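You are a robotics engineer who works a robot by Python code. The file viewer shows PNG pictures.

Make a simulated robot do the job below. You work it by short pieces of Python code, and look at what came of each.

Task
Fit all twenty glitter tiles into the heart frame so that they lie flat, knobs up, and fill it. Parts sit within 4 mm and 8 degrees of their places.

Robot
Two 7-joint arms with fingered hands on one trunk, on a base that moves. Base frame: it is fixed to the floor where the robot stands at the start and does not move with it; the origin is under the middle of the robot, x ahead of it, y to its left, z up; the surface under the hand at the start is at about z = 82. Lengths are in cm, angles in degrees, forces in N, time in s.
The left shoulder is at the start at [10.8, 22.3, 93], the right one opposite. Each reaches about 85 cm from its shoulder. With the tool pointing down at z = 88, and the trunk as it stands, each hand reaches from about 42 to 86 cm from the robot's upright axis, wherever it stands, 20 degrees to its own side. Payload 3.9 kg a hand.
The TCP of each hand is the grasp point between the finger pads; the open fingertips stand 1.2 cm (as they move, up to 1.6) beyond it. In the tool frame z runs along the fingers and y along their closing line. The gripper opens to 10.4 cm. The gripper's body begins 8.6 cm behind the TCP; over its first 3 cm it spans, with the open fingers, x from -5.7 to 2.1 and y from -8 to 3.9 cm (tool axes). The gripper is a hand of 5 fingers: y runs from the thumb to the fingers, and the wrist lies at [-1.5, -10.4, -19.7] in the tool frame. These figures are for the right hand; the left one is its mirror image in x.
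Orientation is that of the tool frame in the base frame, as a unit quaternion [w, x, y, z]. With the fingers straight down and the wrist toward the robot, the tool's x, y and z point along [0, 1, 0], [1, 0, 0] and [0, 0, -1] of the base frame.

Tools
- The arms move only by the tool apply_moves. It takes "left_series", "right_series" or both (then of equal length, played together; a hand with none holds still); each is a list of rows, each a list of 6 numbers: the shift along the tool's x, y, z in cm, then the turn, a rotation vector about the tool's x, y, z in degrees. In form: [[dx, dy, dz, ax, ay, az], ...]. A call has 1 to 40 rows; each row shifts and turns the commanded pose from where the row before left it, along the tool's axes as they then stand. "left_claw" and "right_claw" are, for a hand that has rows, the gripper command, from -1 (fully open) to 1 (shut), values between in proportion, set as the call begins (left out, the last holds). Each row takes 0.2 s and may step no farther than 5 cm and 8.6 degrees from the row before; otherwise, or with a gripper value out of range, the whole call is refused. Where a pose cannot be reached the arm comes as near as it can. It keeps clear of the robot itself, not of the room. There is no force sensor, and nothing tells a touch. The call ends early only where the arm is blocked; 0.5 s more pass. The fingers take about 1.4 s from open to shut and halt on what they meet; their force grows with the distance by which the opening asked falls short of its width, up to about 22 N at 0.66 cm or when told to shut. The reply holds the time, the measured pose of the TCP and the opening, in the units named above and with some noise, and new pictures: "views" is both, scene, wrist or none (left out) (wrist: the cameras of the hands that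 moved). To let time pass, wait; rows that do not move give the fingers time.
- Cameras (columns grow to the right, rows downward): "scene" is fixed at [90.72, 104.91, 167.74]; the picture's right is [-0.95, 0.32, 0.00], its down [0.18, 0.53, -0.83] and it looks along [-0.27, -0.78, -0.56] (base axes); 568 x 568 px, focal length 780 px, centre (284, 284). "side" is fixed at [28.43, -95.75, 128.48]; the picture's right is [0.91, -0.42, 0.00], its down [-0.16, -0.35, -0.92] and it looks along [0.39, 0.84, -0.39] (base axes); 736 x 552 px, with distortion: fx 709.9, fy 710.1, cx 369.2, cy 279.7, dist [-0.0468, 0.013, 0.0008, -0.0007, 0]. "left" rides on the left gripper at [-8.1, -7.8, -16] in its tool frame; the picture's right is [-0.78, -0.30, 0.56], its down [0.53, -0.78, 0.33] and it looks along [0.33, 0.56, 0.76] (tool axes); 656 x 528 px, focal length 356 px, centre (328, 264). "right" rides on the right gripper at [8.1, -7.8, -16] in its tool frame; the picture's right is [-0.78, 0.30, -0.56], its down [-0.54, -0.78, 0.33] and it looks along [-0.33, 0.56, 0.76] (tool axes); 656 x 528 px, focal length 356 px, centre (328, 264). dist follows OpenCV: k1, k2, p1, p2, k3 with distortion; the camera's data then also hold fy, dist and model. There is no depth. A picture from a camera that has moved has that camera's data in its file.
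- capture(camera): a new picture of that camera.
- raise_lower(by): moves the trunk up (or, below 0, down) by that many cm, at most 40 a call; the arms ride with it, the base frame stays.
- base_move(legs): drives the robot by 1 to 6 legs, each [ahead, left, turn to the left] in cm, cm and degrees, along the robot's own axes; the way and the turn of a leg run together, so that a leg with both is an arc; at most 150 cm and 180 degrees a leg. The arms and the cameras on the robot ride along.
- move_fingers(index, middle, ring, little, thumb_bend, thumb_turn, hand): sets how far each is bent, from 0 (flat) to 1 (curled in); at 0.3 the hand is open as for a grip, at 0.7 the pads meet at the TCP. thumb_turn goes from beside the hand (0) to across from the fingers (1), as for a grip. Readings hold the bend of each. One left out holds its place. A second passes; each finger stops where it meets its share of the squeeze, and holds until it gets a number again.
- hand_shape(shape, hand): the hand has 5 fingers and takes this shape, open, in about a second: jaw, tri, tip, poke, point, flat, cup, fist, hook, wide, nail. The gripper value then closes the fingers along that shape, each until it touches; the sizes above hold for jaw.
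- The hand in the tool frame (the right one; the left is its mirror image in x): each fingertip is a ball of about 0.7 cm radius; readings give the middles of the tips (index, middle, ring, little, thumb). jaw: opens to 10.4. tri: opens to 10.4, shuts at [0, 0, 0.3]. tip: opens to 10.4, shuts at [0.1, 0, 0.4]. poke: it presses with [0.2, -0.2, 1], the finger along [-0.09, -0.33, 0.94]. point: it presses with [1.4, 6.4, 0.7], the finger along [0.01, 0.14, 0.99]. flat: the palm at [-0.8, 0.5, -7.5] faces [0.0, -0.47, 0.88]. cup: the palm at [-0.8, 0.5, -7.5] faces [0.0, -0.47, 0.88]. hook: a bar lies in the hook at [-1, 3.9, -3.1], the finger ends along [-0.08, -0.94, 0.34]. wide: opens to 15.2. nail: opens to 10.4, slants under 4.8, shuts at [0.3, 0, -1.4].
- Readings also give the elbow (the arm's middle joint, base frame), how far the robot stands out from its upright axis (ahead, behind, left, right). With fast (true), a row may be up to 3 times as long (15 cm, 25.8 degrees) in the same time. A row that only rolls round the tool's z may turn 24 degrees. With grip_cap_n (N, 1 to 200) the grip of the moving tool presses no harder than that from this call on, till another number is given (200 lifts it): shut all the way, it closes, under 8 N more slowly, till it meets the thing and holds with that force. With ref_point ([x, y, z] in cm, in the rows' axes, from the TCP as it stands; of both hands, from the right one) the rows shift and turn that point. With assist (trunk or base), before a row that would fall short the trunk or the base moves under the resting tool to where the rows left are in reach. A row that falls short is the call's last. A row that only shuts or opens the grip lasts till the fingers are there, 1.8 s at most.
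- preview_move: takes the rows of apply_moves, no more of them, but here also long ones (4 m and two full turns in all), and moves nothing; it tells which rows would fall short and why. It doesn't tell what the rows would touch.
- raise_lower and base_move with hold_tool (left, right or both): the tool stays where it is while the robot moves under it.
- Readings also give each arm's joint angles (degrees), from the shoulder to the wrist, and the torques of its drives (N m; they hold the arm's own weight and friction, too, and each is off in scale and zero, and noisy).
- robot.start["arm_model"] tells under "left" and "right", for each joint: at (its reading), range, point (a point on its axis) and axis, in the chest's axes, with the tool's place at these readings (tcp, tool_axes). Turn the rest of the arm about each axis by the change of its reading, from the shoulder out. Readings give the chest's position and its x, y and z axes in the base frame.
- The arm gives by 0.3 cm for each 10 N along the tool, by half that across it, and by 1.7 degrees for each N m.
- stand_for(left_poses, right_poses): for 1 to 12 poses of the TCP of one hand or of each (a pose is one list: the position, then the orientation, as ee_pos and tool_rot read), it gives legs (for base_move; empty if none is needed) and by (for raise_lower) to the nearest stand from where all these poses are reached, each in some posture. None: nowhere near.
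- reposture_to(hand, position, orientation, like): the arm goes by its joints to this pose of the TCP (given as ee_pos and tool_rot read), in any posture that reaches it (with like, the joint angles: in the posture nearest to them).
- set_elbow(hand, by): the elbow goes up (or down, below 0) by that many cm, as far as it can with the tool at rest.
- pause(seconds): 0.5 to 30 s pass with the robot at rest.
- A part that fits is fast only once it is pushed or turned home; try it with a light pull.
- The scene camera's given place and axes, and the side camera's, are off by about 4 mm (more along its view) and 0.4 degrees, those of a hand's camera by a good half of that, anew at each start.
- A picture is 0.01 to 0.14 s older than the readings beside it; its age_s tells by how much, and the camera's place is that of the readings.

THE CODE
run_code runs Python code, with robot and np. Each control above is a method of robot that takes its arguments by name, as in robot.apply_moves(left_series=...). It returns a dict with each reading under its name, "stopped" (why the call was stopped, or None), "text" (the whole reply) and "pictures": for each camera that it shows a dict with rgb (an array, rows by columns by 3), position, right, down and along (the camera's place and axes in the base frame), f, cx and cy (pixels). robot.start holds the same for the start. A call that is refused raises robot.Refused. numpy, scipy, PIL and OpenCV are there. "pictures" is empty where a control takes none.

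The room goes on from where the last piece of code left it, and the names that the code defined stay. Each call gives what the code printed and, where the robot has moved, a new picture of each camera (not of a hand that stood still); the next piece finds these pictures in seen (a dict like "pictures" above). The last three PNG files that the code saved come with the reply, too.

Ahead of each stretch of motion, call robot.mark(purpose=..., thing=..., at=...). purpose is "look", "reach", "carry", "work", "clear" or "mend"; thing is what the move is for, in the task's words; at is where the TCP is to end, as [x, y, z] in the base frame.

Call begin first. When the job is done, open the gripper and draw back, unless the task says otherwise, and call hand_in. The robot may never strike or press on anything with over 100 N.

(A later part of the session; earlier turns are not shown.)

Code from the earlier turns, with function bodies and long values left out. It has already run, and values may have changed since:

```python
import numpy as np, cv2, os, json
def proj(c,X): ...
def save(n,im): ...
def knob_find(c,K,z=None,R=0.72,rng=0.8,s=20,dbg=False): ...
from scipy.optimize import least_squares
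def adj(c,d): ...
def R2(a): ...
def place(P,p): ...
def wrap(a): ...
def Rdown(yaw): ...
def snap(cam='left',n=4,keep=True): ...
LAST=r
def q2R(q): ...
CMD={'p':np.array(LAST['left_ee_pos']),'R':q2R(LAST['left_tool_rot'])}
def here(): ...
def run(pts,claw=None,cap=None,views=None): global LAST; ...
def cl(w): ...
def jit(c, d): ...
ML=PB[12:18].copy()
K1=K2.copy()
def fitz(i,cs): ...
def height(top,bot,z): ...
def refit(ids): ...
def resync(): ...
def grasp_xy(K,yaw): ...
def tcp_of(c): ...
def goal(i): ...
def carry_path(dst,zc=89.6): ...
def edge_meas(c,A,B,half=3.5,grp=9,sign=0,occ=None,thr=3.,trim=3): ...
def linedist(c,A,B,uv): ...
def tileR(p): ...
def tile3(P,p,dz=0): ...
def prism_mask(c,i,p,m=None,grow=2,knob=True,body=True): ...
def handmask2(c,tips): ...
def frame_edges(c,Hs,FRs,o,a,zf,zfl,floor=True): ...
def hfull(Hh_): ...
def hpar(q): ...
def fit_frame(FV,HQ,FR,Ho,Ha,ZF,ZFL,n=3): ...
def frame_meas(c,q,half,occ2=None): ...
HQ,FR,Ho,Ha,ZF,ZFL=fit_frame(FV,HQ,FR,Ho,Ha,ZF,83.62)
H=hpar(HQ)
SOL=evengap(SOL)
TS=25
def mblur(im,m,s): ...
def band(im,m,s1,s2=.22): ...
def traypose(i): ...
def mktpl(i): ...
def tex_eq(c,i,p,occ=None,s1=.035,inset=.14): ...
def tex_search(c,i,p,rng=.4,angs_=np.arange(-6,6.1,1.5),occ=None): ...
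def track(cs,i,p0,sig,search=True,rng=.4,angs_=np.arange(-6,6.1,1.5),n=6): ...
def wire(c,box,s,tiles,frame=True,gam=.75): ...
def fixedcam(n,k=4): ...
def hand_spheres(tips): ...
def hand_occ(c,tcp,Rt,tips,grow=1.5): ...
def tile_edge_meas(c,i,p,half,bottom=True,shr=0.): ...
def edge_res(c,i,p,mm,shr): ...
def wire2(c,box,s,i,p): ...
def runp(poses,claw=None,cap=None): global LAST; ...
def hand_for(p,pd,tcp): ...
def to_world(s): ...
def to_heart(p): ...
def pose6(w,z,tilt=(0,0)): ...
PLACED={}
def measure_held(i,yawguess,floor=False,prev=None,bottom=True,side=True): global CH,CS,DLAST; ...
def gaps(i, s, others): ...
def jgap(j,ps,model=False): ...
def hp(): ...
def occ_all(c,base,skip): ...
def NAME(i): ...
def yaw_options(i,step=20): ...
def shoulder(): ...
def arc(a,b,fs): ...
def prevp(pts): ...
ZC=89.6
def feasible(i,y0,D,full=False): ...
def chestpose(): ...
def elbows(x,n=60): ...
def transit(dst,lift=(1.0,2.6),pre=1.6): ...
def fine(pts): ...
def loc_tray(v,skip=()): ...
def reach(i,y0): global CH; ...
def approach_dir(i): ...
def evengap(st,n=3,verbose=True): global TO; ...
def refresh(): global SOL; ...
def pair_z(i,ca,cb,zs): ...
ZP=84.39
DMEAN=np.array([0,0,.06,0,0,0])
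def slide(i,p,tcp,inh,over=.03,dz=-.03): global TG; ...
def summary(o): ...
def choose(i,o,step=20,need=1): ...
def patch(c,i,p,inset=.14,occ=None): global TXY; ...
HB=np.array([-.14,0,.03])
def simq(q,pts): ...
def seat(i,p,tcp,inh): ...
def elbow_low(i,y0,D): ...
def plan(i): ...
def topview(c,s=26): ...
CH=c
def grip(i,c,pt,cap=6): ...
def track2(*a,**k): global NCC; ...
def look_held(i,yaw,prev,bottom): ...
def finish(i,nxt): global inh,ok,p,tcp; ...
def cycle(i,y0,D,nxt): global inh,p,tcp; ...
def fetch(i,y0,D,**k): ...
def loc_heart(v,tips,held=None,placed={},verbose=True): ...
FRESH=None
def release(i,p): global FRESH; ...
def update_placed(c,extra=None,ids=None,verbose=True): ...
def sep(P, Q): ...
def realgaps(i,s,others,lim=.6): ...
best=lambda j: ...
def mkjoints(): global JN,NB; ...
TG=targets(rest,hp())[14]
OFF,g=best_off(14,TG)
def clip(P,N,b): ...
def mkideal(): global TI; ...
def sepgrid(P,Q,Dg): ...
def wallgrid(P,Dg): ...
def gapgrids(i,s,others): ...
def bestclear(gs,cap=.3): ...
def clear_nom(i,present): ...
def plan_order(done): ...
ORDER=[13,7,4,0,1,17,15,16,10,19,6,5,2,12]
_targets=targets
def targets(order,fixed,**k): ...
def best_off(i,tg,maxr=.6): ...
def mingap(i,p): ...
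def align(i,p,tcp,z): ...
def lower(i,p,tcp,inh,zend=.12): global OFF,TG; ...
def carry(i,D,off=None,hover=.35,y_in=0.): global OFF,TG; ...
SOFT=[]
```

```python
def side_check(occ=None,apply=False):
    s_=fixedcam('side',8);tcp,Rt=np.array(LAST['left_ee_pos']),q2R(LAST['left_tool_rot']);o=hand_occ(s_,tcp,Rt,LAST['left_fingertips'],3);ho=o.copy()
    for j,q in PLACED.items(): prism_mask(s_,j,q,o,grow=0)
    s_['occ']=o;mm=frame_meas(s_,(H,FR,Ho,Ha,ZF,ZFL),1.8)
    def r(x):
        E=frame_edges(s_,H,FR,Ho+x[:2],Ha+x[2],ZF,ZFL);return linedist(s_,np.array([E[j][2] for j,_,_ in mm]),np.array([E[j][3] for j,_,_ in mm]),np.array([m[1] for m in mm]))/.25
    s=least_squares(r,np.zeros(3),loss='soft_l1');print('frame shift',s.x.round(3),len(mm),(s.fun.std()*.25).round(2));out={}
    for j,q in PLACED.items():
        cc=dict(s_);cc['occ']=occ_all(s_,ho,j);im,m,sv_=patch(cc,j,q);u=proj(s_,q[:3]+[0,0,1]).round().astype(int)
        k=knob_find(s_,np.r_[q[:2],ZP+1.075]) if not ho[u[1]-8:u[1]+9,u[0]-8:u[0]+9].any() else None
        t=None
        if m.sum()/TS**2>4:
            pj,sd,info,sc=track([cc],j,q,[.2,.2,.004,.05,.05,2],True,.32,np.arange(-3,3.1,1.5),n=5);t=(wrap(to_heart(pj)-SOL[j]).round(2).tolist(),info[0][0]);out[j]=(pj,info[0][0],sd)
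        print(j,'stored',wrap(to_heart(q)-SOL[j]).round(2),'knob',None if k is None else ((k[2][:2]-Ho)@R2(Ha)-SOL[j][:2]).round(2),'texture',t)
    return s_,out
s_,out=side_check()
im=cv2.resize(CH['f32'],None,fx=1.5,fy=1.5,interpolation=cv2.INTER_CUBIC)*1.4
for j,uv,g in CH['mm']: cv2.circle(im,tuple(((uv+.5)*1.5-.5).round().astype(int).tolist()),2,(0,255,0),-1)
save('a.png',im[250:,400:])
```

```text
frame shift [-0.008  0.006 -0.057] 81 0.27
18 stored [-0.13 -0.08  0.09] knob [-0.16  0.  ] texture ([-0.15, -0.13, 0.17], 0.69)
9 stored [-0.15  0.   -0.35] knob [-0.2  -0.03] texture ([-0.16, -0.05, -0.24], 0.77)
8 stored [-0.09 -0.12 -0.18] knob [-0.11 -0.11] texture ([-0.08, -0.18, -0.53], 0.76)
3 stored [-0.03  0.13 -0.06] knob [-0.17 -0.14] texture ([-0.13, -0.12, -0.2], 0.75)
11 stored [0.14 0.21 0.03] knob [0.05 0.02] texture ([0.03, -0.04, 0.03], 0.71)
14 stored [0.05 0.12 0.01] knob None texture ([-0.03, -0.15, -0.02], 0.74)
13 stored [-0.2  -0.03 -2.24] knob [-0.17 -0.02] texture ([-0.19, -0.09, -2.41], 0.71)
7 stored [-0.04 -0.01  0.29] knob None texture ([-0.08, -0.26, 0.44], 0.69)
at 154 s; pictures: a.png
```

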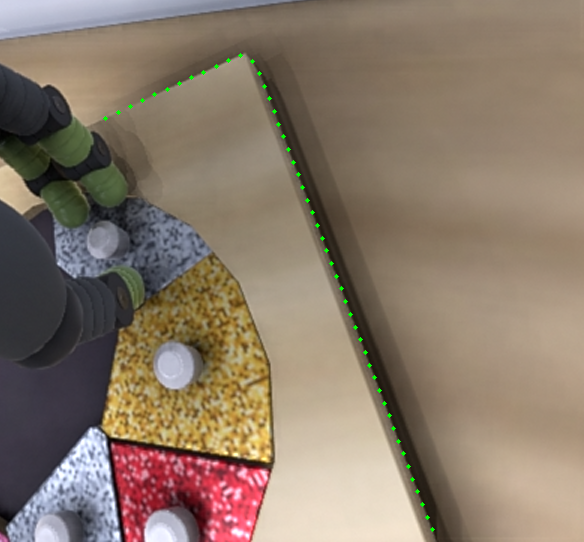

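```python
def frame_meas(c,q,half,occ2=None):
    mm=[];zf,zfl=q[4:6]
    for j,(kind,k,A,B,far) in enumerate(frame_edges(c,*q)):
        wpx=0
        if kind!='out':
            A2=A.copy();A2[2]=zfl if kind=='rim' else zf;wpx=abs(linedist(c,A,B,proj(c,A2)))
            if kind=='flo' and (far<0 or wpx<3.2):continue
            if kind=='rim' and far>0 and .5<wpx<3.2:continue
        else:
            u=(B-A)/np.linalg.norm(B-A);n=np.array([u[1],-u[0],0]);n*=np.sign(n[:2]@(A[:2]-q[2]));d=n@(c['position']-A)
            if c['f']<400 and -.6<d<7: continue
        hf=min(half,max(1.5,wpx*.5)) if wpx>0 and far>0 else half
        mm+=[(j,uv,g) for uv,g in edge_meas(c,A,B,half=hf,occ=c.get('occ'))]
    return mm
SB=R2(Ha)@[.005,.055]
def side_update(verbose=True):
    s_=fixedcam('side',6);tcp,Rt=np.array(LAST['left_ee_pos']),q2R(LAST['left_tool_rot']);ho=hand_occ(s_,tcp,Rt,LAST['left_fingertips'],3);msg={}
    for j,q in list(PLACED.items()):
        cc=dict(s_);cc['occ']=occ_all(s_,ho,j);q0=q.copy();q0[:2]-=SB
        if patch(cc,j,q0)[1].sum()/TS**2<4: continue
        pj,sd,info,sc=track([cc],j,q0,[.2,.2,.004,.05,.05,2],True,.32,np.arange(-3,3.1,1.5),n=5);pj[:2]+=SB;pj[2:5]=[ZP,0,0]
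        if info[0][0]>.45:
            d=wrap(to_heart(pj)-to_heart(q));PLACED[j]=pj
            if np.abs(d[:2]).max()>.05 or abs(d[2])>.7: msg[j]=d.round(2).tolist()
        else: msg[j]=('low',info[0])
    if verbose: print('side update',msg)
side_update()
def loc_heart(v,tips,held=None,placed={},verbose=True):
    c0=adj(v,ML);c=jit(c0,np.array([.05,0,.06,0,0,0]));occ=handmask2(c0,tips);c['ks']=.9965;d=np.array([.05,0,.06,0,0,0]);pp=np.array([[1.2,0],[-.6,1],[-.6,-1]]);base=occ.copy()
    def heldmask(c,m):
        if held is not None: tcp,Rt=tcp_of(c);prism_mask(c,held[0],np.r_[tcp+Rt@[0,.08,1.2],0,0,held[1]],m,grow=6)
        return m
    heldmask(c,base);X=[];Uv=[];Sg=[]
    for j,q in placed.items():
        if j not in PLACED or j==FRESH or (q[:3]-c['position'])@c['along']<5: continue
        cc=dict(c);cc['occ']=occ_all(c,base,j);im,m,sv_=patch(cc,j,q)
        if m.sum()/TS**2<3.5 or sv_.min()<7: continue
        pj,sd,info,sc=track([cc],j,q,[.3,.3,.004,.05,.05,2],True,.48,[0],n=3)
        if info and info[0][0]>.7: X.append(tile3(pp,q));Uv.append(proj(c,tile3(pp,pj)));Sg+=[.045*sv_.mean()]*3
    nl=len(X)
    if nl: X=np.vstack(X);Uv=np.vstack(Uv);Sg=np.array(Sg)[:,None]
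    lm=lambda c:((proj(c,X)-Uv)/Sg).ravel() if nl else np.zeros(0);pr=lambda d:(d-DMEAN)/[.12,.12,.08,.09,.09,.1]
    if nl: d=least_squares(lambda d:np.r_[lm(jit(c0,d)),pr(d)],d,loss='soft_l1').x
    for hf in((2.5,2) if nl>=2 else (5,2.5,2)):
        c=jit(c0,d);o=heldmask(c,occ.copy())
        for j,p_ in placed.items(): prism_mask(c,j,p_,o,grow=0)
        c['occ']=o;q=(H,FR,Ho,Ha,ZF,ZFL);mm=frame_meas(c,q,hf);E=frame_edges(c,*q)
        if not mm: break
        A=np.array([E[j][2] for j,_,_ in mm]);B=np.array([E[j][3] for j,_,_ in mm]);uv=np.array([x[1] for x in mm]);w=np.array([1 if E[j][0]=='rim' else .5 for j,_,_ in mm])
        s=least_squares(lambda d:np.r_[linedist(jit(c0,d),A,B,uv)/.5*w,lm(jit(c0,d)),pr(d)],d,loss='soft_l1');d=s.x
    c=jit(c0,d);c.update(occ=occ,mm=mm,d=d,ks=.9965,sd=np.sqrt(np.diag(np.linalg.inv(s.jac.T@s.jac))) if mm else np.zeros(6))
    if verbose: print('cam',d.round(2),'sd',c['sd'][:3].round(3),len(mm),nl)
    return c
def fetch(i,y0,D,**k):
    c,pt=reach(i,y0);assert np.abs(pt-traypose(i))[:2].max()<.25;refresh();mkideal();side_update();grip(i,c,pt)
    f=LAST['left_fingertips'];assert .55<LAST['left_grip_width']<1.15 and abs(f[0][1]-f[1][1])<.55,'lopsided';return carry(i,D,**k)
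c=loc_heart(snap(n=3),LAST['left_fingertips'],None,PLACED);update_placed(c)
print({j:wrap(q-SOL[j]).round(2).tolist() for j,q in hp().items()});targets([j for j in ORDER if j not in PLACED],hp())
for y0 in(-50,-30,90):
    e=elbows(np.r_[K1[4,:2],84.6,y0],40);print(y0,feasible(4,y0,-49.6));print(e[::max(1,len(e)//4)].round())
    a=here();a[2]=ZC;b=np.r_[K1[4,:2],ZC,y0];print('sim',simq(np.array(LAST['left_joint angles']),arc(a,b,np.arange(1,17)/16)+[np.r_[b[:2],84.6,y0]]))
```

```text
side update {3: [-0.1, -0.19, -0.15], 11: [-0.1, -0.19, 0.04], 14: [-0.07, -0.21, -0.02], 7: [-0.04, -0.2, 0.09]}
cam [ 0.05 -0.09  0.11 -0.01 -0.01  0.05] sd [0.012 0.024 0.031] 10 4
seen [3, 11, 14, 7] moved {}
{18: [-0.14, -0.08, 0.16], 9: [-0.16, 0.01, -0.23], 8: [-0.08, -0.12, -0.53], 3: [-0.12, -0.07, -0.1], 11: [0.05, 0.04, -0.0], 14: [-0.03, -0.1, -0.01], 13: [-0.18, -0.03, -2.41], 7: [-0.08, -0.21, 0.28]}
26 id clear disp: [(4, 0.18, 0.15), (0, 0.17, 0.04), (1, 0.2, 0.05), (17, 0.13, 0.05), (15, 0.35, 0.1), (16, 0.18, 0.15), (10, 0.32, 0.22), (19, 0.19, 0.13), (6, 0.23, 0.15), (5, 0.37, 0.22), (2, 0.19, 0.19), (12, 0.18, 0.0)]
-50 ok
[[  11.   19.   85.  -18.    7.   90.  130.   65. -110.  -44.]
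 [  49.    9.  114.   92.   40.  114.  130.  -65. -109. -166.]
 [  11.   37.  126.   66.  146. -116.  130.  122.  -10.  -49.]
 [  11.   37.  127.   65.  146. -115.  130.  126.   -9.  -53.]]
sim (array([  49.07011586,  139.82678241, -113.68003582,  130.31235645,   53.95145243,    9.41893488,   23.7560549 ]), array([ 26.78240948,  28.590999  , 130.96555866]), np.float64(105.31684769241951))
-30 ok
[[  14.   13.   83.   -8.    2.   94.  137.   49. -112.  -36.]
 [  11.   37.  127.   63.  146. -117.  137.   14.  -13.   74.]
 [  11.   37.  127.   63.  146. -117.  137.   14.  -13.   74.]
 [  11.   37.  127.   63.  146. -117.  137.   13.  -13.   74.]
 [  15.   36.  130.   54.  142. -116.  137.  -22.  -14.  113.]]
sim (array([  26.04623809,  133.51171742, -108.38763109,  137.23141173,  -61.12212949,  -31.15498504,  162.09188267]), array([ 33.83328022,  22.63448474, 134.1994034 ]), np.float64(105.21254248013902))
90 ok
[[  32.  -13.   93.   51.  -14.   86.  137.  -74.  -81.   30.]
 [  26.   38.  115.   88.  115. -112.  137.   65. -106.  171.]
 [  41.   18.  134.  -24.  136.  -44.  137.   81.  -45. -171.]
 [  41.   18.  134.  -24.  136.  -44.  137.   81.  -45. -171.]
 [  41.   17.  134.  -25.  137.  -44.  137.   81.  -43. -171.]]
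sim (array([  86.16857501,  114.99630545, -111.27347731,  136.6672754 ,   65.34953206, -105.69545215,  171.        ]), array([ 36.44749846,  28.43223077, 115.69673813]), np.float64(104.69315712842948))
at 154 s; pictures: scene, side
```

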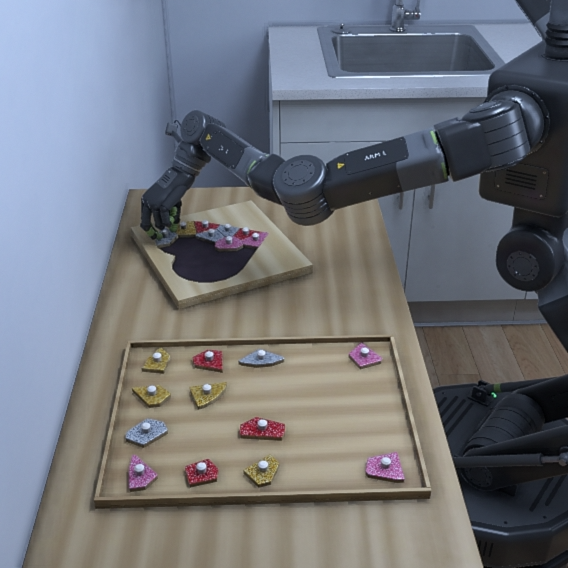

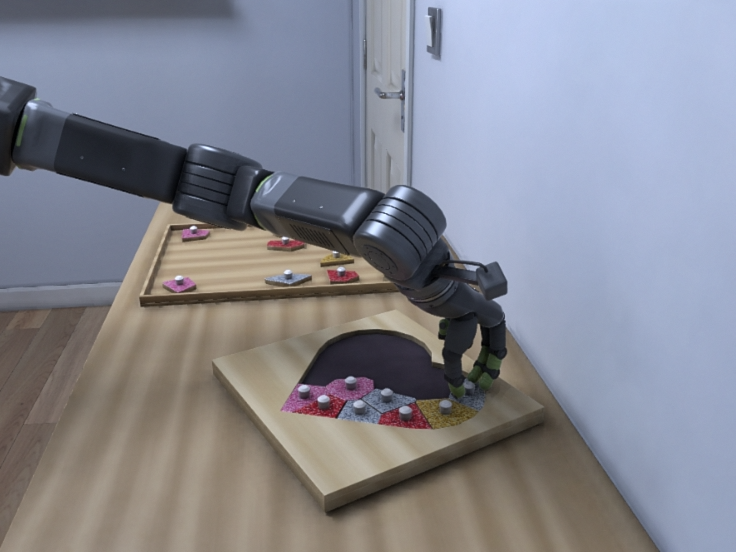

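```python
print(feasible(4,-70,-49.6))
```

```text
ok
at 154 s; pictures: scene, side
```

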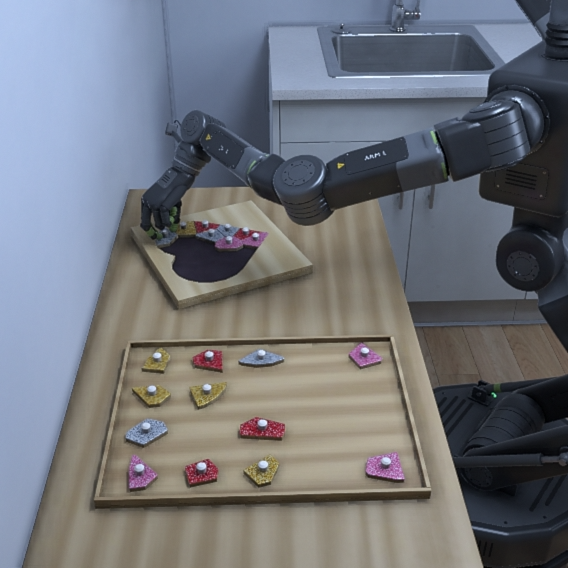

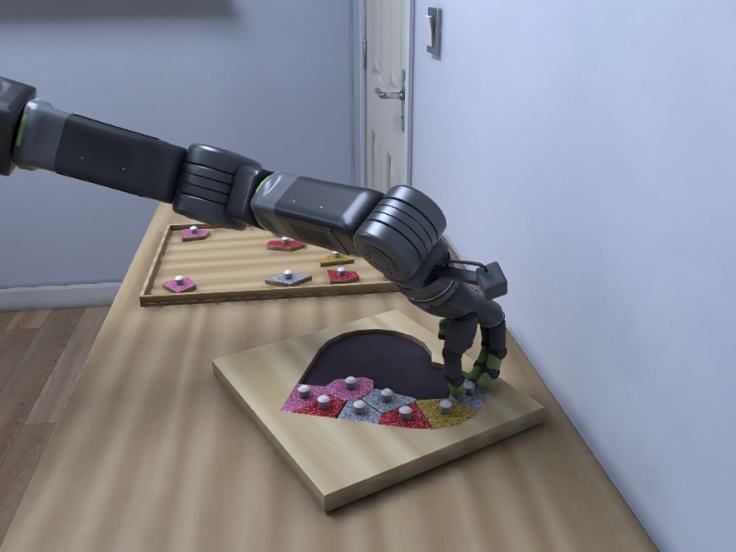

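```python
cycle(4,-70,-49.6,0)
```

```text
t 159.3 pos [44.11, 11.89, 87.0] err [-0.17  0.28  0.1 ] [0. 0. 0.] w 2.13 elb [22.81, 30.54, 128.74] q [59, 145, -108, 125, 155, -26, -92] 
tray (array([ 0.02, -0.13,  0.02, -0.  , -0.  , -0.  ]), 1, np.float64(0.0)) tcp [44.24 11.62 86.89] cmd [44.28 11.61 86.9 ]
tile in tray off [ 0.03 -0.02 -0.    0.04  0.05  0.01] [(0.96, 9.3)]
oversize 0.022 rms 0.025 worst [(17, 18, 0.1), (0, 7, 0.09), (17, 18, -0.09), (-1, 0, 0.09), (0, 7, -0.06), (-1, 17, 0.05)]
side update {}
t 160.3 pos [44.22, 11.77, 84.62] err [-0.19  0.17 -0.01] [-0.   0.1  0. ] w 2.13 elb [23.52, 31.36, 126.23] q [64, 143, -113, 123, 149, -25, -89] 
knob in tool [0.03 0.23 1.2 ] [0.02 0.01 0.03] [(0.93, 5.9)]
t 161.2 pos [44.43, 11.66, 84.76] err [-0.12  0.15  0.13] [-0.   0.1  0. ] w 0.86 elb [23.65, 31.29, 126.6] q [64, 142, -112, 123, 149, -25, -89] 
[[-0.89, 0.99, 0.35], [0.84, 1.17, 0.39], [2.46, -0.71, -5.68], [3.54, -0.79, -6.31], [0.03, -1.08, 0.3]]
t 166.0 pos [65.43, -33.59, 86.77] err [-0.02  0.22  0.08] [-0.3 -0.1 -0. ] w 0.61 elb [49.19, -4.87, 106.93] q [70, 47, -53, 42, 101, -81, -76] 
[[-0.89, 0.89, 0.43], [0.87, 1.09, 0.4]] goal shift [-0.07 -0.12  0.44] off [0.42 0.42] 0.19
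cam [-0.11 -0.15  0.07 -0.02 -0.07  0.24] sd [0.011 0.013 0.015] 101 7
tile 4 [ 65.27 -33.95  85.58  -3.08   1.96 -52.75   0.01] sd [0.   0.02 0.02 0.5  0.42 0.19] search 0.79 [(0.96, 3.9), (23, 0.37), (6, 0.39)]
in hand [-0.01  0.19  1.21] tcp [ 65.37 -33.79  86.79] cmd [ 65.45 -33.81  86.69]
seen [18, 9, 8, 3, 11, 14, 13] moved {18: ([0.04, 0.01, -0.01], (0.95, 10.9)), 9: ([0.04, 0.01, -0.07], (0.97, 9.2)), 8: ([0.02, 0.02, 0.45], (0.97, 9.1))}
vs target [ 0.42  0.37 -3.6 ] z 1.19 tilt [-3.1  2. ] {14: [0.67, 0.46], 7: [0.26, 0.04], 11: [0.05, 0.06]}
off [0.21 0.18] clear 0.17
t 166.6 pos [65.05, -33.98, 86.62] err [-0.18  0.09  0.14] [-0.4  0.3 -0.2] w 0.61 
cam [-0.06 -0.14  0.11 -0.08 -0.02  0.04] sd [0.009 0.011 0.013] 96 7
tile 4 [ 65.   -34.32  85.36  -0.67   0.36 -49.64   0.01] sd [0.01 0.02 0.03 0.48 0.42 0.19] search 0.89 [(0.96, 3.8), (23, 0.32), (4, 0.6)]
in hand [-0.01  0.19  1.2 ] tcp [ 65.06 -34.2   86.57] cmd [ 65.23 -34.07  86.48]
seen [18, 9, 8, 3, 11, 14, 13] moved {}
vs target [ 0.11  0.02 -0.38] z 0.97 tilt [-0.7  0.4] {14: [0.09, 0.08], 7: [0.14, 0.12], 11: [0.17, 0.17]}
t 167.0 pos [65.2, -33.72, 86.56] err [-0.1   0.19  0.08] [ 0.2  0.4 -0.1] w 0.61 
cam [ 0.02 -0.12  0.08 -0.01 -0.02  0.08] sd [0.009 0.011 0.013] 98 7
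tile 4 [ 65.14 -34.06  85.25   0.18  -0.09 -49.04   0.01] sd [0.01 0.02 0.03 0.48 0.42 0.19] search 0.89 [(0.96, 3.8), (23, 0.32), (4, 0.27)]
in hand [-0.01  0.19  1.2 ] tcp [ 65.2  -33.97  86.46] cmd [ 65.3  -33.91  86.48]
seen [18, 9, 8, 3, 11, 14, 13] moved {}
vs target [0.28 0.26 0.22] z 0.86 tilt [ 0.2 -0.1] {14: [0.35, 0.38], 7: [0.18, 0.19], 11: [0.18, 0.18]}
t 168.0 pos [64.92, -33.72, 85.83] err [-0.33  0.28  0.09] [ 0.3  0.2 -0. ] w 0.77 
cam [ 0.12 -0.18  0.09 -0.03 -0.06  0.19] sd [0.01  0.011 0.013] 97 6
tile 4 [ 64.93 -34.08  84.55  -0.62  -1.13 -47.89   0.01] sd [0.01 0.02 0.03 0.5  0.4  0.18] search 0.87 [(0.95, 3.9), (12, 0.19), (3, 0.12)]
in hand [-0.03  0.23  1.16] tcp [ 65.02 -33.95  85.72] cmd [ 65.25 -34.    85.74]
seen [18, 9, 8, 3, 11, 14, 13] moved {}
vs target [0.07 0.27 1.38] z 0.16 tilt [-0.6 -1.1] {14: [0.22, 0.32], 7: [0.3, 0.39], 11: [0.07, 0.06]}
t 168.8 pos [64.99, -34.21, 85.66] err [-0.23  0.07  0.11] [-0.  -0.   0.1] w 0.77 
cam [-0.11 -0.2   0.01 -0.04 -0.03  0.05] sd [0.01  0.011 0.013] 97 6
tile 4 [ 64.91 -34.4   84.38  -0.61  -0.7  -49.29   0.01] sd [0.01 0.02 0.03 0.52 0.42 0.18] search 0.89 [(0.95, 3.9), (12, 0.19), (2, 0.45)]
in hand [-0.03  0.23  1.15] tcp [ 65.01 -34.28  85.54] cmd [ 65.22 -34.28  85.55]
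seen [18, 9, 8, 3, 11, 14, 13] moved {11: ([-0.07, -0.01, -1.31], (0.93, 10.1)), 14: ([-0.01, -0.04, 0.08], (0.98, 2.1))}
vs target [-0.   -0.07  0.16] z -0.01 tilt [-0.6 -0.7] {14: [-0.01, 0.0], 7: [0.14, 0.14], 11: [0.19, 0.18]}
seated True
t 170.3 pos [64.99, -34.22, 85.65] err [-0.23  0.06  0.1 ] [-0.  -0.   0.1] w 2.1 
cam [-0.11 -0.2   0.01 -0.05 -0.03  0.05] sd [0.009 0.011 0.013] 95 6
free fit [ 64.87 -34.34  84.38   0.36   0.13 -50.06] [0.01 0.02 0.04 0.34 0.25 0.12] [(0.94, 6.2)]
seen [18, 9, 8, 3, 11, 14, 13, 4] moved {4: ([-0.04, 0.07, -0.79], (0.94, 6.3))}
vs goal [-0.1  -0.09 -0.49] {14: [0.07, 0.02], 7: [0.24, 0.19], 11: [0.08, 0.08]}
D 71.4 ok at [-80, -60, -40, -20] wall [-140, 0, 20]
elbow {(71, -80): 104, (71, -60): 102, (71, -40): 102, (71, -20): 104} yaw now -117
at 170 s; pictures: scene, left, side, a.png
```

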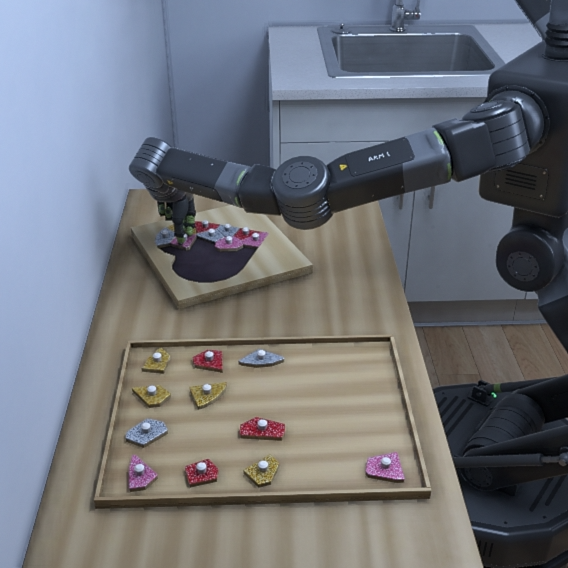

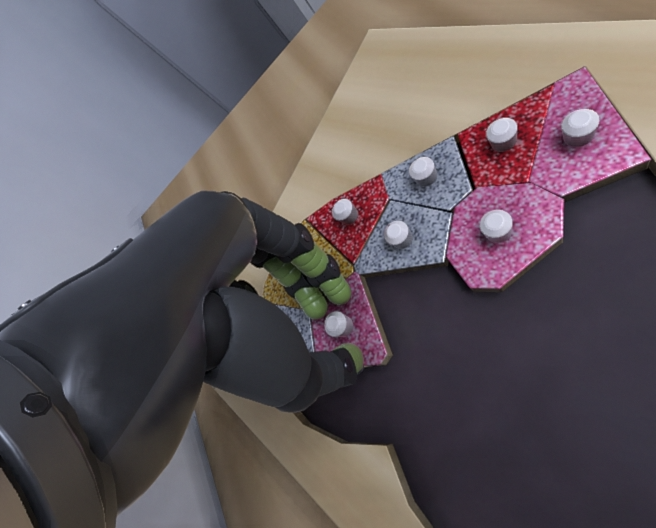

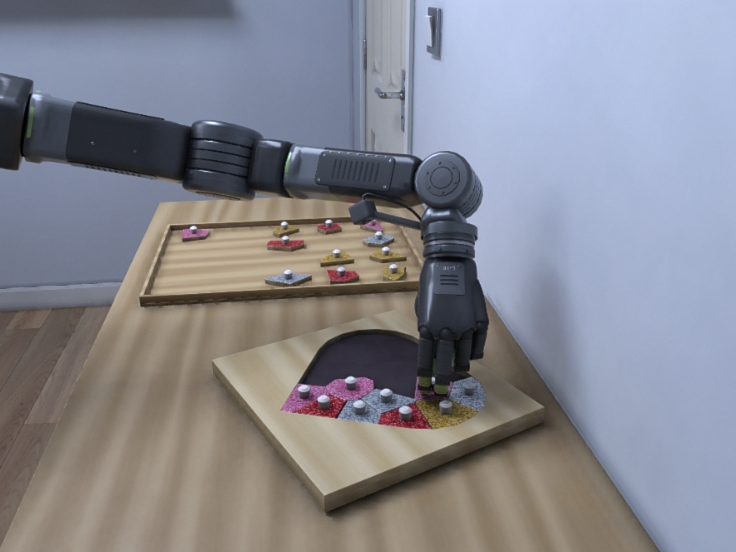

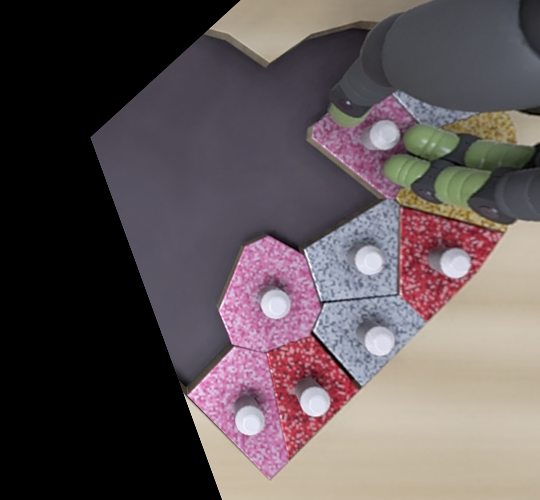

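```python
cycle(0,-80,71.4,1)
```

```text
t 174.1 pos [77.34, 1.5, 87.1] err [-0.27  0.15  0.2 ] [ 0.  -0.1 -0.1] w 2.1 elb [46.9, 15.66, 111.74] q [41, 83, -47, 41, 130, -70, -79] 
tray (array([-0.05, -0.07,  0.01, -0.  ,  0.  ,  0.01]), 2, np.float64(0.01)) tcp [77.37  1.34 86.9 ] cmd [77.61  1.35 86.9 ]
tile in tray off [-0.01  0.01 -0.   -0.02  0.    0.19] [(0.98, 6.5)]
oversize 0.022 rms 0.022 worst [(17, 18, 0.11), (17, 18, -0.09), (-1, 0, 0.07), (0, 7, 0.06), (-1, 17, 0.05), (-1, 15, -0.04)]
side update {18: [-0.06, -0.03, 0.05], 9: [-0.07, -0.03, 0.07], 8: [-0.05, -0.04, -0.45], 3: [-0.05, -0.05, -0.16], 11: [-0.05, -0.06, -0.04], 14: [-0.03, -0.07, -0.07], 4: [-0.02, -0.06, -0.2]}
t 175.2 pos [77.53, 1.45, 84.51] err [-0.37  0.07 -0.12] [ 0.  -0.1 -0. ] w 2.1 elb [47.5, 14.57, 110.48] q [41, 80, -46, 36, 130, -70, -82] 
knob in tool [-0.02  0.24  1.26] [0.02 0.01 0.03] [(0.94, 4.6)]
t 176.4 pos [77.54, 1.42, 84.47] err [-0.36  0.04 -0.16] [ 0.  -0.1 -0. ] w 0.74 elb [47.23, 14.93, 110.51] q [41, 80, -46, 36, 130, -70, -82] 
[[-0.76, 1.16, 0.4], [0.89, 1.08, 0.39], [2.5, -0.68, -5.9], [3.62, -0.86, -6.51], [-0.07, -1.17, 0.31]]
t 179.9 pos [67.9, -31.71, 86.76] err [-0.16  0.04  0.07] [-0.1  0.2  0.2] w 0.66 elb [49.19, 0.37, 104.63] q [61, 54, -54, 82, 36, -81, 70] 
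[[-0.92, 1.01, 0.43], [0.89, 1.08, 0.39]] goal shift [ 0.02 -0.04 -0.09] off [-0.1   0.01] 0.18
cam [ 0.    0.06  0.05  0.05 -0.02  0.08] sd [0.014 0.011 0.015] 72 5
tile 0 [ 68.16 -31.75  85.48   0.32   0.47  67.9    0.01] sd [0.02 0.01 0.04 0.77 0.77 0.41] search 0.67 [(0.77, 2.6), (23, 0.56), (3, 0.25)]
in hand [0.01 0.17 1.21] tcp [ 67.99 -31.73  86.69] cmd [ 68.06 -31.75  86.69]
seen [3, 11, 14, 7, 4] moved {}
vs target [ 0.04  0.   -3.5 ] z 1.09 tilt [0.3 0.5] {-1: [0.13, 0.19, 0.03, 0.18, -0.06, 0.1], 4: [0.43, 0.23], 7: [0.28, 0.11]}
off [-0.14  0.06] clear 0.18
t 180.6 pos [67.79, -31.61, 86.71] err [-0.08  0.1   0.14] [ 0.   0.1 -0. ] w 0.66 
cam [ 0.08  0.11  0.15  0.02 -0.03 -0.06] sd [0.014 0.01  0.015] 71 5
tile 0 [ 67.96 -31.67  85.43   0.06  -0.17  71.18   0.01] sd [0.02 0.01 0.04 0.67 0.67 0.37] search 0.66 [(0.78, 2.6), (23, 0.51), (3, 0.19)]
in hand [0.01 0.17 1.19] tcp [ 67.79 -31.66  86.62] cmd [ 67.87 -31.71  86.57]
seen [3, 11, 14, 7, 4] moved {}
vs target [-0.14  0.1  -0.26] z 1.04 tilt [ 0.1 -0.2] {-1: [0.24, 0.24, 0.2, 0.22, 0.16, 0.17], 4: [0.2, 0.21], 7: [0.34, 0.32]}
t 182.3 pos [67.78, -31.57, 85.87] err [-0.15  0.21  0.22] [ 0.1 -0.  -0.2] w 0.66 
cam [ 0.18  0.03  0.06 -0.06 -0.04  0.  ] sd [0.013 0.009 0.014] 74 5
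tile 0 [ 67.99 -31.73  84.51  -0.23  -1.    72.72   0.  ] sd [0.02 0.02 0.04 0.85 0.68 0.42] search 0.64 [(0.8, 2.6), (10, 0.41), (1, 0.12)]
in hand [-0.03  0.19  1.18] tcp [ 67.79 -31.68  85.68] cmd [ 67.93 -31.78  85.65]
seen [3, 11, 14, 7, 4] moved {4: ([-0.01, -0.01, 0.47], (0.96, 11.9))}
vs target [-0.13  0.04  1.28] z 0.12 tilt [-0.2 -1. ] {-1: [0.18, 0.16, 0.21, 0.16, 0.24, 0.18], 4: [0.15, 0.24], 7: [0.28, 0.33]}
t 183.1 pos [67.85, -31.69, 85.66] err [-0.25  0.12  0.15] [0.2 0.2 0.2] w 0.74 
cam [ 0.09 -0.07  0.01 -0.08 -0.03 -0.  ] sd [0.013 0.009 0.014] 73 5
tile 0 [ 68.06 -31.71  84.36   0.81  -0.4   71.89   0.  ] sd [0.03 0.02 0.04 0.78 0.69 0.43] search 0.65 [(0.8, 2.6), (10, 0.5), (1, 1.39)]
in hand [0.   0.15 1.17] tcp [ 67.93 -31.7   85.53] cmd [ 68.1  -31.81  85.51]
seen [3, 11, 14, 7, 4] moved {}
vs target [-0.05  0.05  0.28] z -0.03 tilt [ 0.8 -0.4] {-1: [0.12, 0.12, 0.13, 0.11, 0.13, 0.12], 4: [0.25, 0.28], 7: [0.3, 0.31]}
seated True
t 184.6 pos [67.84, -31.69, 85.66] err [-0.26  0.12  0.15] [0.2 0.1 0.2] w 2.16 
cam [ 0.1  -0.08  0.01 -0.07 -0.02  0.  ] sd [0.013 0.009 0.014] 74 5
free fit [ 68.01 -31.77  84.31  -0.17  -0.62  70.41] [0.03 0.02 0.05 0.45 0.57 0.26] [(0.86, 5.1)]
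seen [3, 11, 14, 7, 4, 0] moved {0: ([-0.1, -0.08, -1.32], (0.86, 5.1))}
vs goal [-0.13 -0.06 -0.91] {-1: [0.25, 0.27, 0.24, 0.28, 0.21, 0.25], 4: [0.18, 0.12], 7: [0.22, 0.17]}
D -196.6 ok at [40, 120, 140, 160, 180] wall [0, 20, 60, 80, 100]
D 163.4 ok at [-140, -120, -100, -80, -60] wall []
elbow {(163, -140): 102, (163, -120): 104, (163, -100): 104, (163, -80): 103, (163, -60): 104, (-196, 40): 106, (-196, 120): 106, (-196, 140): 106, (-196, 160): 106, (-196, 180): 106} yaw now -6
at 185 s; pictures: scene, left, side, a.png
```

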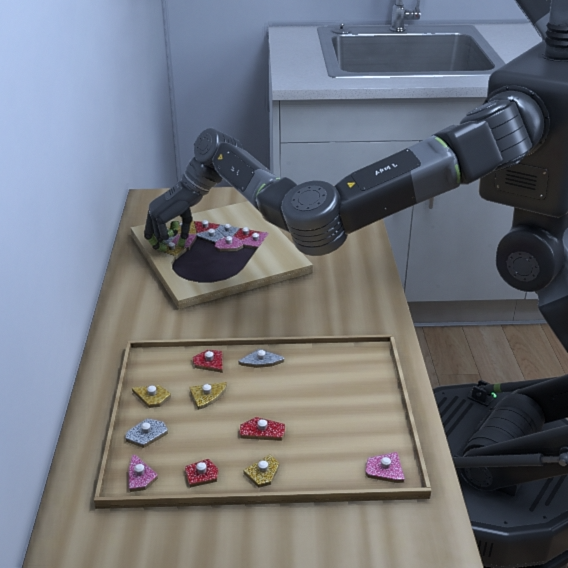

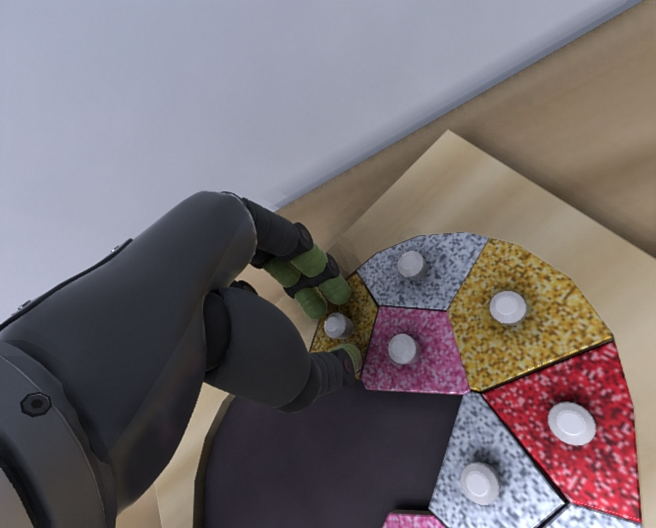

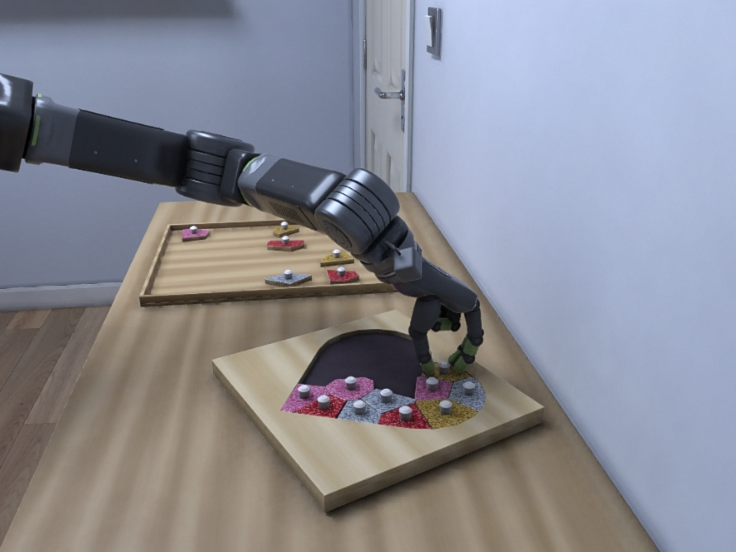

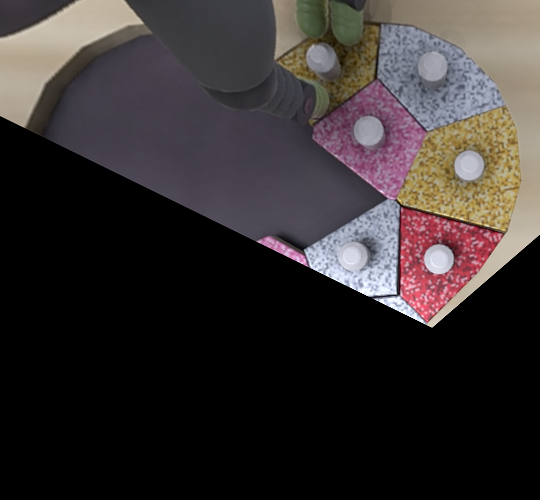

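```python
side_check()
```

```text
frame shift [-0.01   0.011 -0.006] 81 0.24
18 stored [-0.14 -0.08  0.19] knob [-0.17 -0.  ] texture ([-0.15, -0.14, 0.18], 0.68)
9 stored [-0.15  0.01 -0.23] knob [-0.2  -0.03] texture ([-0.16, -0.05, -0.23], 0.77)
8 stored [-0.08 -0.13 -0.56] knob [-0.12 -0.11] texture ([-0.08, -0.18, -0.57], 0.75)
3 stored [-0.09 -0.05 -0.16] knob [-0.17 -0.14] texture ([-0.13, -0.12, -0.22], 0.75)
11 stored [-0.01  0.03 -1.41] knob [-0.04  0.01] texture ([-0.06, -0.05, -1.35], 0.73)
14 stored [-0.03 -0.11  0.07] knob [-0.05 -0.2 ] texture ([-0.04, -0.19, 0.07], 0.75)
13 stored [-0.18 -0.04 -2.39] knob [-0.18 -0.02] texture ([-0.19, -0.09, -2.41], 0.71)
7 stored [-0.07 -0.19  0.11] knob [-0.1  -0.24] texture ([-0.08, -0.27, 0.16], 0.69)
4 stored [-0.13 -0.14 -0.01] knob None texture ([-0.15, -0.22, -0.09], 0.66)
0 stored [-0.13 -0.06 -0.91] knob None texture None
at 185 s; pictures: none, as the robot has not moved
```

```python
def layout(name='a.png',S=32):
    im=np.full((900,900,3),255,np.uint8)
    f=lambda P:np.c_[450-(P[:,1]-Ho[1])*S,450-(P[:,0]-Ho[0])*S].round().astype(np.int32)
    tow=lambda P:P@R2(Ha).T+Ho
    tg=targets([j for j in ORDER if j not in PLACED],hp(),verbose=False)
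    cv2.polylines(im,[f(tow(H))],True,(0,0,0),2)
    for j in range(20):
        s=hp()[j] if j in PLACED else tg[j];P=tow(place(TI[j],s))
        if j in PLACED: cv2.fillPoly(im,[f(P)],(200,230,200))
        cv2.polylines(im,[f(P)],True,(0,0,200),1,cv2.LINE_AA);k=f(tow(s[None,:2]))[0];cv2.circle(im,tuple(map(int,k)),int(.65*S),(150,150,150),1);cv2.putText(im,str(j),(int(k[0])-12,int(k[1])+7),0,.7,(200,0,0),2)
    save(name,im);return tg
tg=layout()
print({j:wrap(q-SOL[j]).round(2).tolist() for j,q in tg.items()})
```

```text
{1: [0.01, -0.04, -0.56], 17: [-0.04, 0.01, -0.38], 15: [-0.1, -0.01, -0.0], 16: [-0.12, -0.09, -0.64], 10: [-0.2, -0.1, -0.64], 19: [-0.03, -0.08, -0.91], 6: [0.01, -0.14, -0.51], 5: [-0.19, -0.1, -0.01], 2: [-0.19, 0.02, -0.03], 12: [-0.0, -0.0, -0.47]}
at 185 s; pictures: a.png
```

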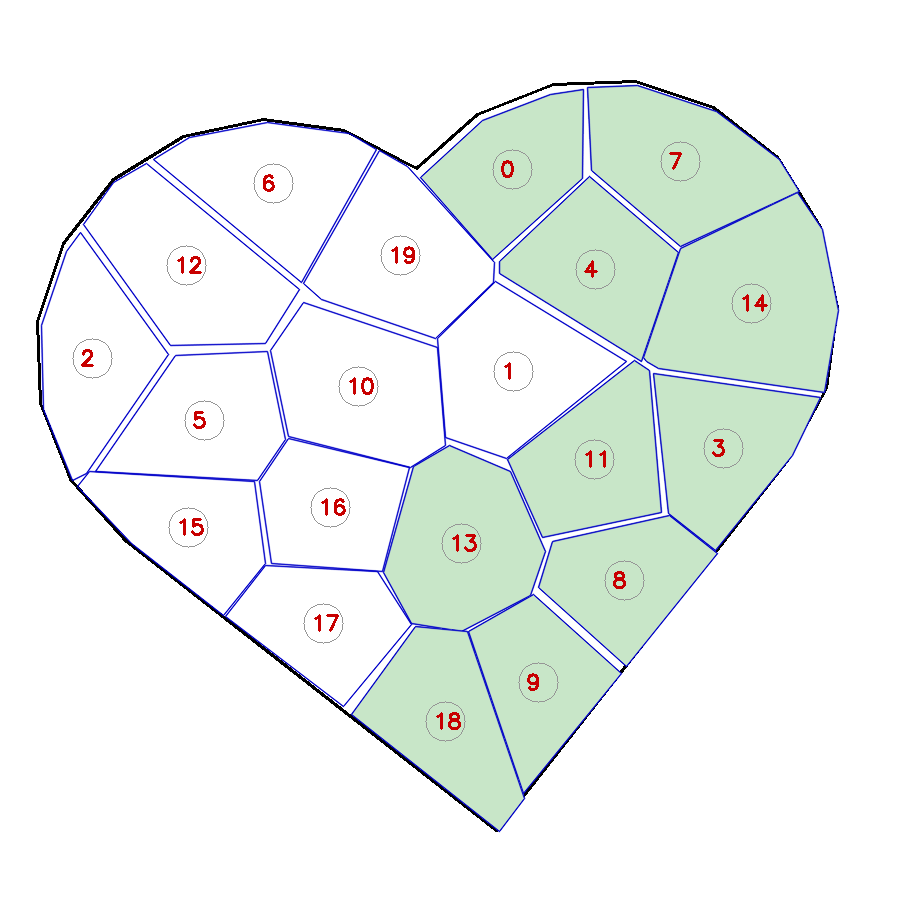

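```python
cycle(1,-90,163.4,17)
```

```text
t 189.2 pos [68.96, 4.01, 86.94] err [-0.34  0.09  0.04] [ 0.  -0.1 -0. ] w 2.17 elb [43.41, 21.73, 118.31] q [52, 101, -78, 67, 150, -60, -90] 
tray (array([ 0.04, -0.15, -0.04,  0.  ,  0.05, -0.06]), 3, np.float64(0.1)) tcp [69.13  3.88 86.93] cmd [69.3   3.92 86.9 ]
tile in tray off [ 0.01  0.01 -0.01  0.08  0.05  0.02] [(0.99, 10.3)]
oversize 0.021 rms 0.022 worst [(17, 18, 0.11), (17, 18, -0.09), (-1, 0, 0.07), (0, 7, 0.06), (-1, 17, 0.05), (-1, 12, -0.04)]
side update {}
t 190.3 pos [69.39, 4.04, 84.74] err [-0.15  0.08  0.15] [ 0.  -0.1 -0. ] w 2.17 elb [43.61, 21.23, 116.91] q [52, 99, -81, 65, 153, -59, -93] 
knob in tool [0.01 0.04 1.17] [0.01 0.01 0.02] [(0.97, 7.9)]
t 191.5 pos [69.25, 4.0, 84.5] err [-0.29  0.04 -0.09] [ 0.  -0.1 -0. ] w 0.83 elb [43.61, 21.23, 116.91] q [52, 99, -81, 65, 153, -59, -93] 
[[-0.89, 1.1, 0.38], [0.88, 1.13, 0.43], [2.55, -0.73, -5.81], [3.53, -0.8, -6.37], [-0.13, -1.01, 0.28]]
t 197.9 pos [61.58, -31.18, 86.72] err [-0.28  0.34  0.03] [-0.2  0.1 -0.2] w 0.82 elb [47.74, -12.26, 111.3] q [85, 35, -90, 55, 68, -113, 146] 
[[-0.76, 1.1, 0.32], [0.83, 1.04, 0.36]] goal shift [-0.   -0.04 -0.59] off [0.15 0.4 ] 0.18
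cam [-0.05  0.08  0.28 -0.02 -0.06 -0.04] sd [0.009 0.01  0.013] 82 9
tile 1 [ 61.58 -31.2   85.63   0.1    0.86 168.83   0.02] sd [0.01 0.02 0.03 0.37 0.44 0.19] search 0.77 [(0.85, 4.8), (21, 0.31), (6, 0.36)]
in hand [0.01 0.16 1.1 ] tcp [ 61.55 -31.35  86.73] cmd [ 61.86 -31.52  86.69]
seen [18, 9, 8, 3, 11, 14, 13, 7, 4, 0] moved {18: ([0.04, 0.01, -0.22], (0.95, 10.5))}
vs target [0.01 0.64 5.97] z 1.24 tilt [0.1 0.9] {4: [0.19, 0.65], 13: [-0.19, 0.09], 11: [0.25, 0.83]}
off [0.25 0.54] clear 0.19
t 198.6 pos [61.77, -31.35, 86.59] err [-0.3   0.22  0.17] [-0.1  0.2  0.2] w 0.8 
cam [-0.09  0.    0.04 -0.03 -0.06 -0.02] sd [0.009 0.009 0.012] 77 10
tile 1 [ 61.77 -31.29  85.42  -0.19  -0.35 163.52   0.02] sd [0.01 0.02 0.03 0.37 0.43 0.19] search 0.74 [(0.85, 4.8), (21, 0.29), (3, 0.63)]
in hand [-0.02  0.15  1.07] tcp [ 61.69 -31.41  86.49] cmd [ 62.07 -31.57  86.42]
seen [18, 9, 8, 3, 11, 14, 13, 7, 4, 0] moved {}
vs target [0.19 0.52 0.67] z 1.03 tilt [-0.2 -0.4] {4: [0.25, 0.25], 13: [0.12, 0.21], 11: [0.49, 0.61]}
t 199.4 pos [61.75, -31.26, 85.63] err [-0.39  0.29  0.12] [-0.1 -0.1 -0.2] w 0.8 
cam [-0.06  0.07  0.04 -0.01 -0.03 -0.02] sd [0.008 0.009 0.011] 74 10
tile 1 [ 61.86 -31.21  84.48   0.06  -0.01 162.6    0.02] sd [0.01 0.02 0.04 0.42 0.47 0.2 ] search 0.78 [(0.85, 4.8), (11, 0.39), (1, 0.78)]
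in hand [-0.02  0.15  1.07] tcp [ 61.77 -31.34  85.55] cmd [ 62.14 -31.55  85.51]
seen [18, 9, 8, 3, 11, 14, 13, 7, 4, 0] moved {}
vs target [ 0.29  0.59 -0.25] z 0.09 tilt [ 0.1 -0. ] {4: [0.26, 0.18], 13: [0.19, 0.25], 11: [0.62, 0.67]}
t 200.2 pos [61.61, -32.02, 85.53] err [-0.32  0.17  0.14] [-0.1 -0.1  0.1] w 0.8 
cam [-0.1   0.05  0.09 -0.01 -0.01  0.1 ] sd [0.008 0.006 0.01 ] 83 9
tile 1 [ 61.65 -31.88  84.38   0.21  -0.23 163.29   0.  ] sd [0.01 0.02 0.03 0.42 0.48 0.21] search 0.74 [(0.83, 4.8), (11, 0.33), (1, 0.26)]
in hand [-0.03  0.17  1.05] tcp [ 61.55 -32.02  85.44] cmd [ 61.93 -32.19  85.39]
seen [18, 9, 8, 3, 11, 14, 13, 7, 4, 0] moved {11: ([-0.01, -0.02, 0.54], (0.89, 7.2))}
vs target [-0.02 -0.05  0.41] z -0.01 tilt [ 0.2 -0.2] {4: [0.06, 0.04], 13: [0.19, 0.27], 11: [0.06, 0.12]}
seated True
t 201.9 pos [61.61, -32.07, 85.54] err [-0.32  0.12  0.15] [-0.1 -0.1 -0. ] w 2.5 
cam [-0.1   0.06  0.1  -0.03 -0.    0.09] sd [0.008 0.006 0.01 ] 81 9
free fit [ 61.68 -31.91  84.42  -0.21  -0.11 163.21] [0.01 0.03 0.04 0.33 0.29 0.12] [(0.9, 7.4)]
seen [18, 9, 8, 3, 11, 14, 7, 4, 0, 1] moved {}
vs goal [ 0.02 -0.1  -0.22] {4: [0.03, 0.01], 13: [0.22, 0.29], 11: [0.1, 0.12]}
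D -146.8 ok at [-40, -20, 0, 20, 40, 60, 80, 100, 120, 140] wall []
D 213.2 ok at [] wall []
elbow {(-146, -40): 109, (-146, -20): 112, (-146, 0): 112, (-146, 20): 112, (-146, 40): 112, (-146, 60): 112, (-146, 80): 112, (-146, 100): 112, (-146, 120): 113, (-146, 140): 113} yaw now 66
at 202 s; pictures: scene, left, side, a.png
```

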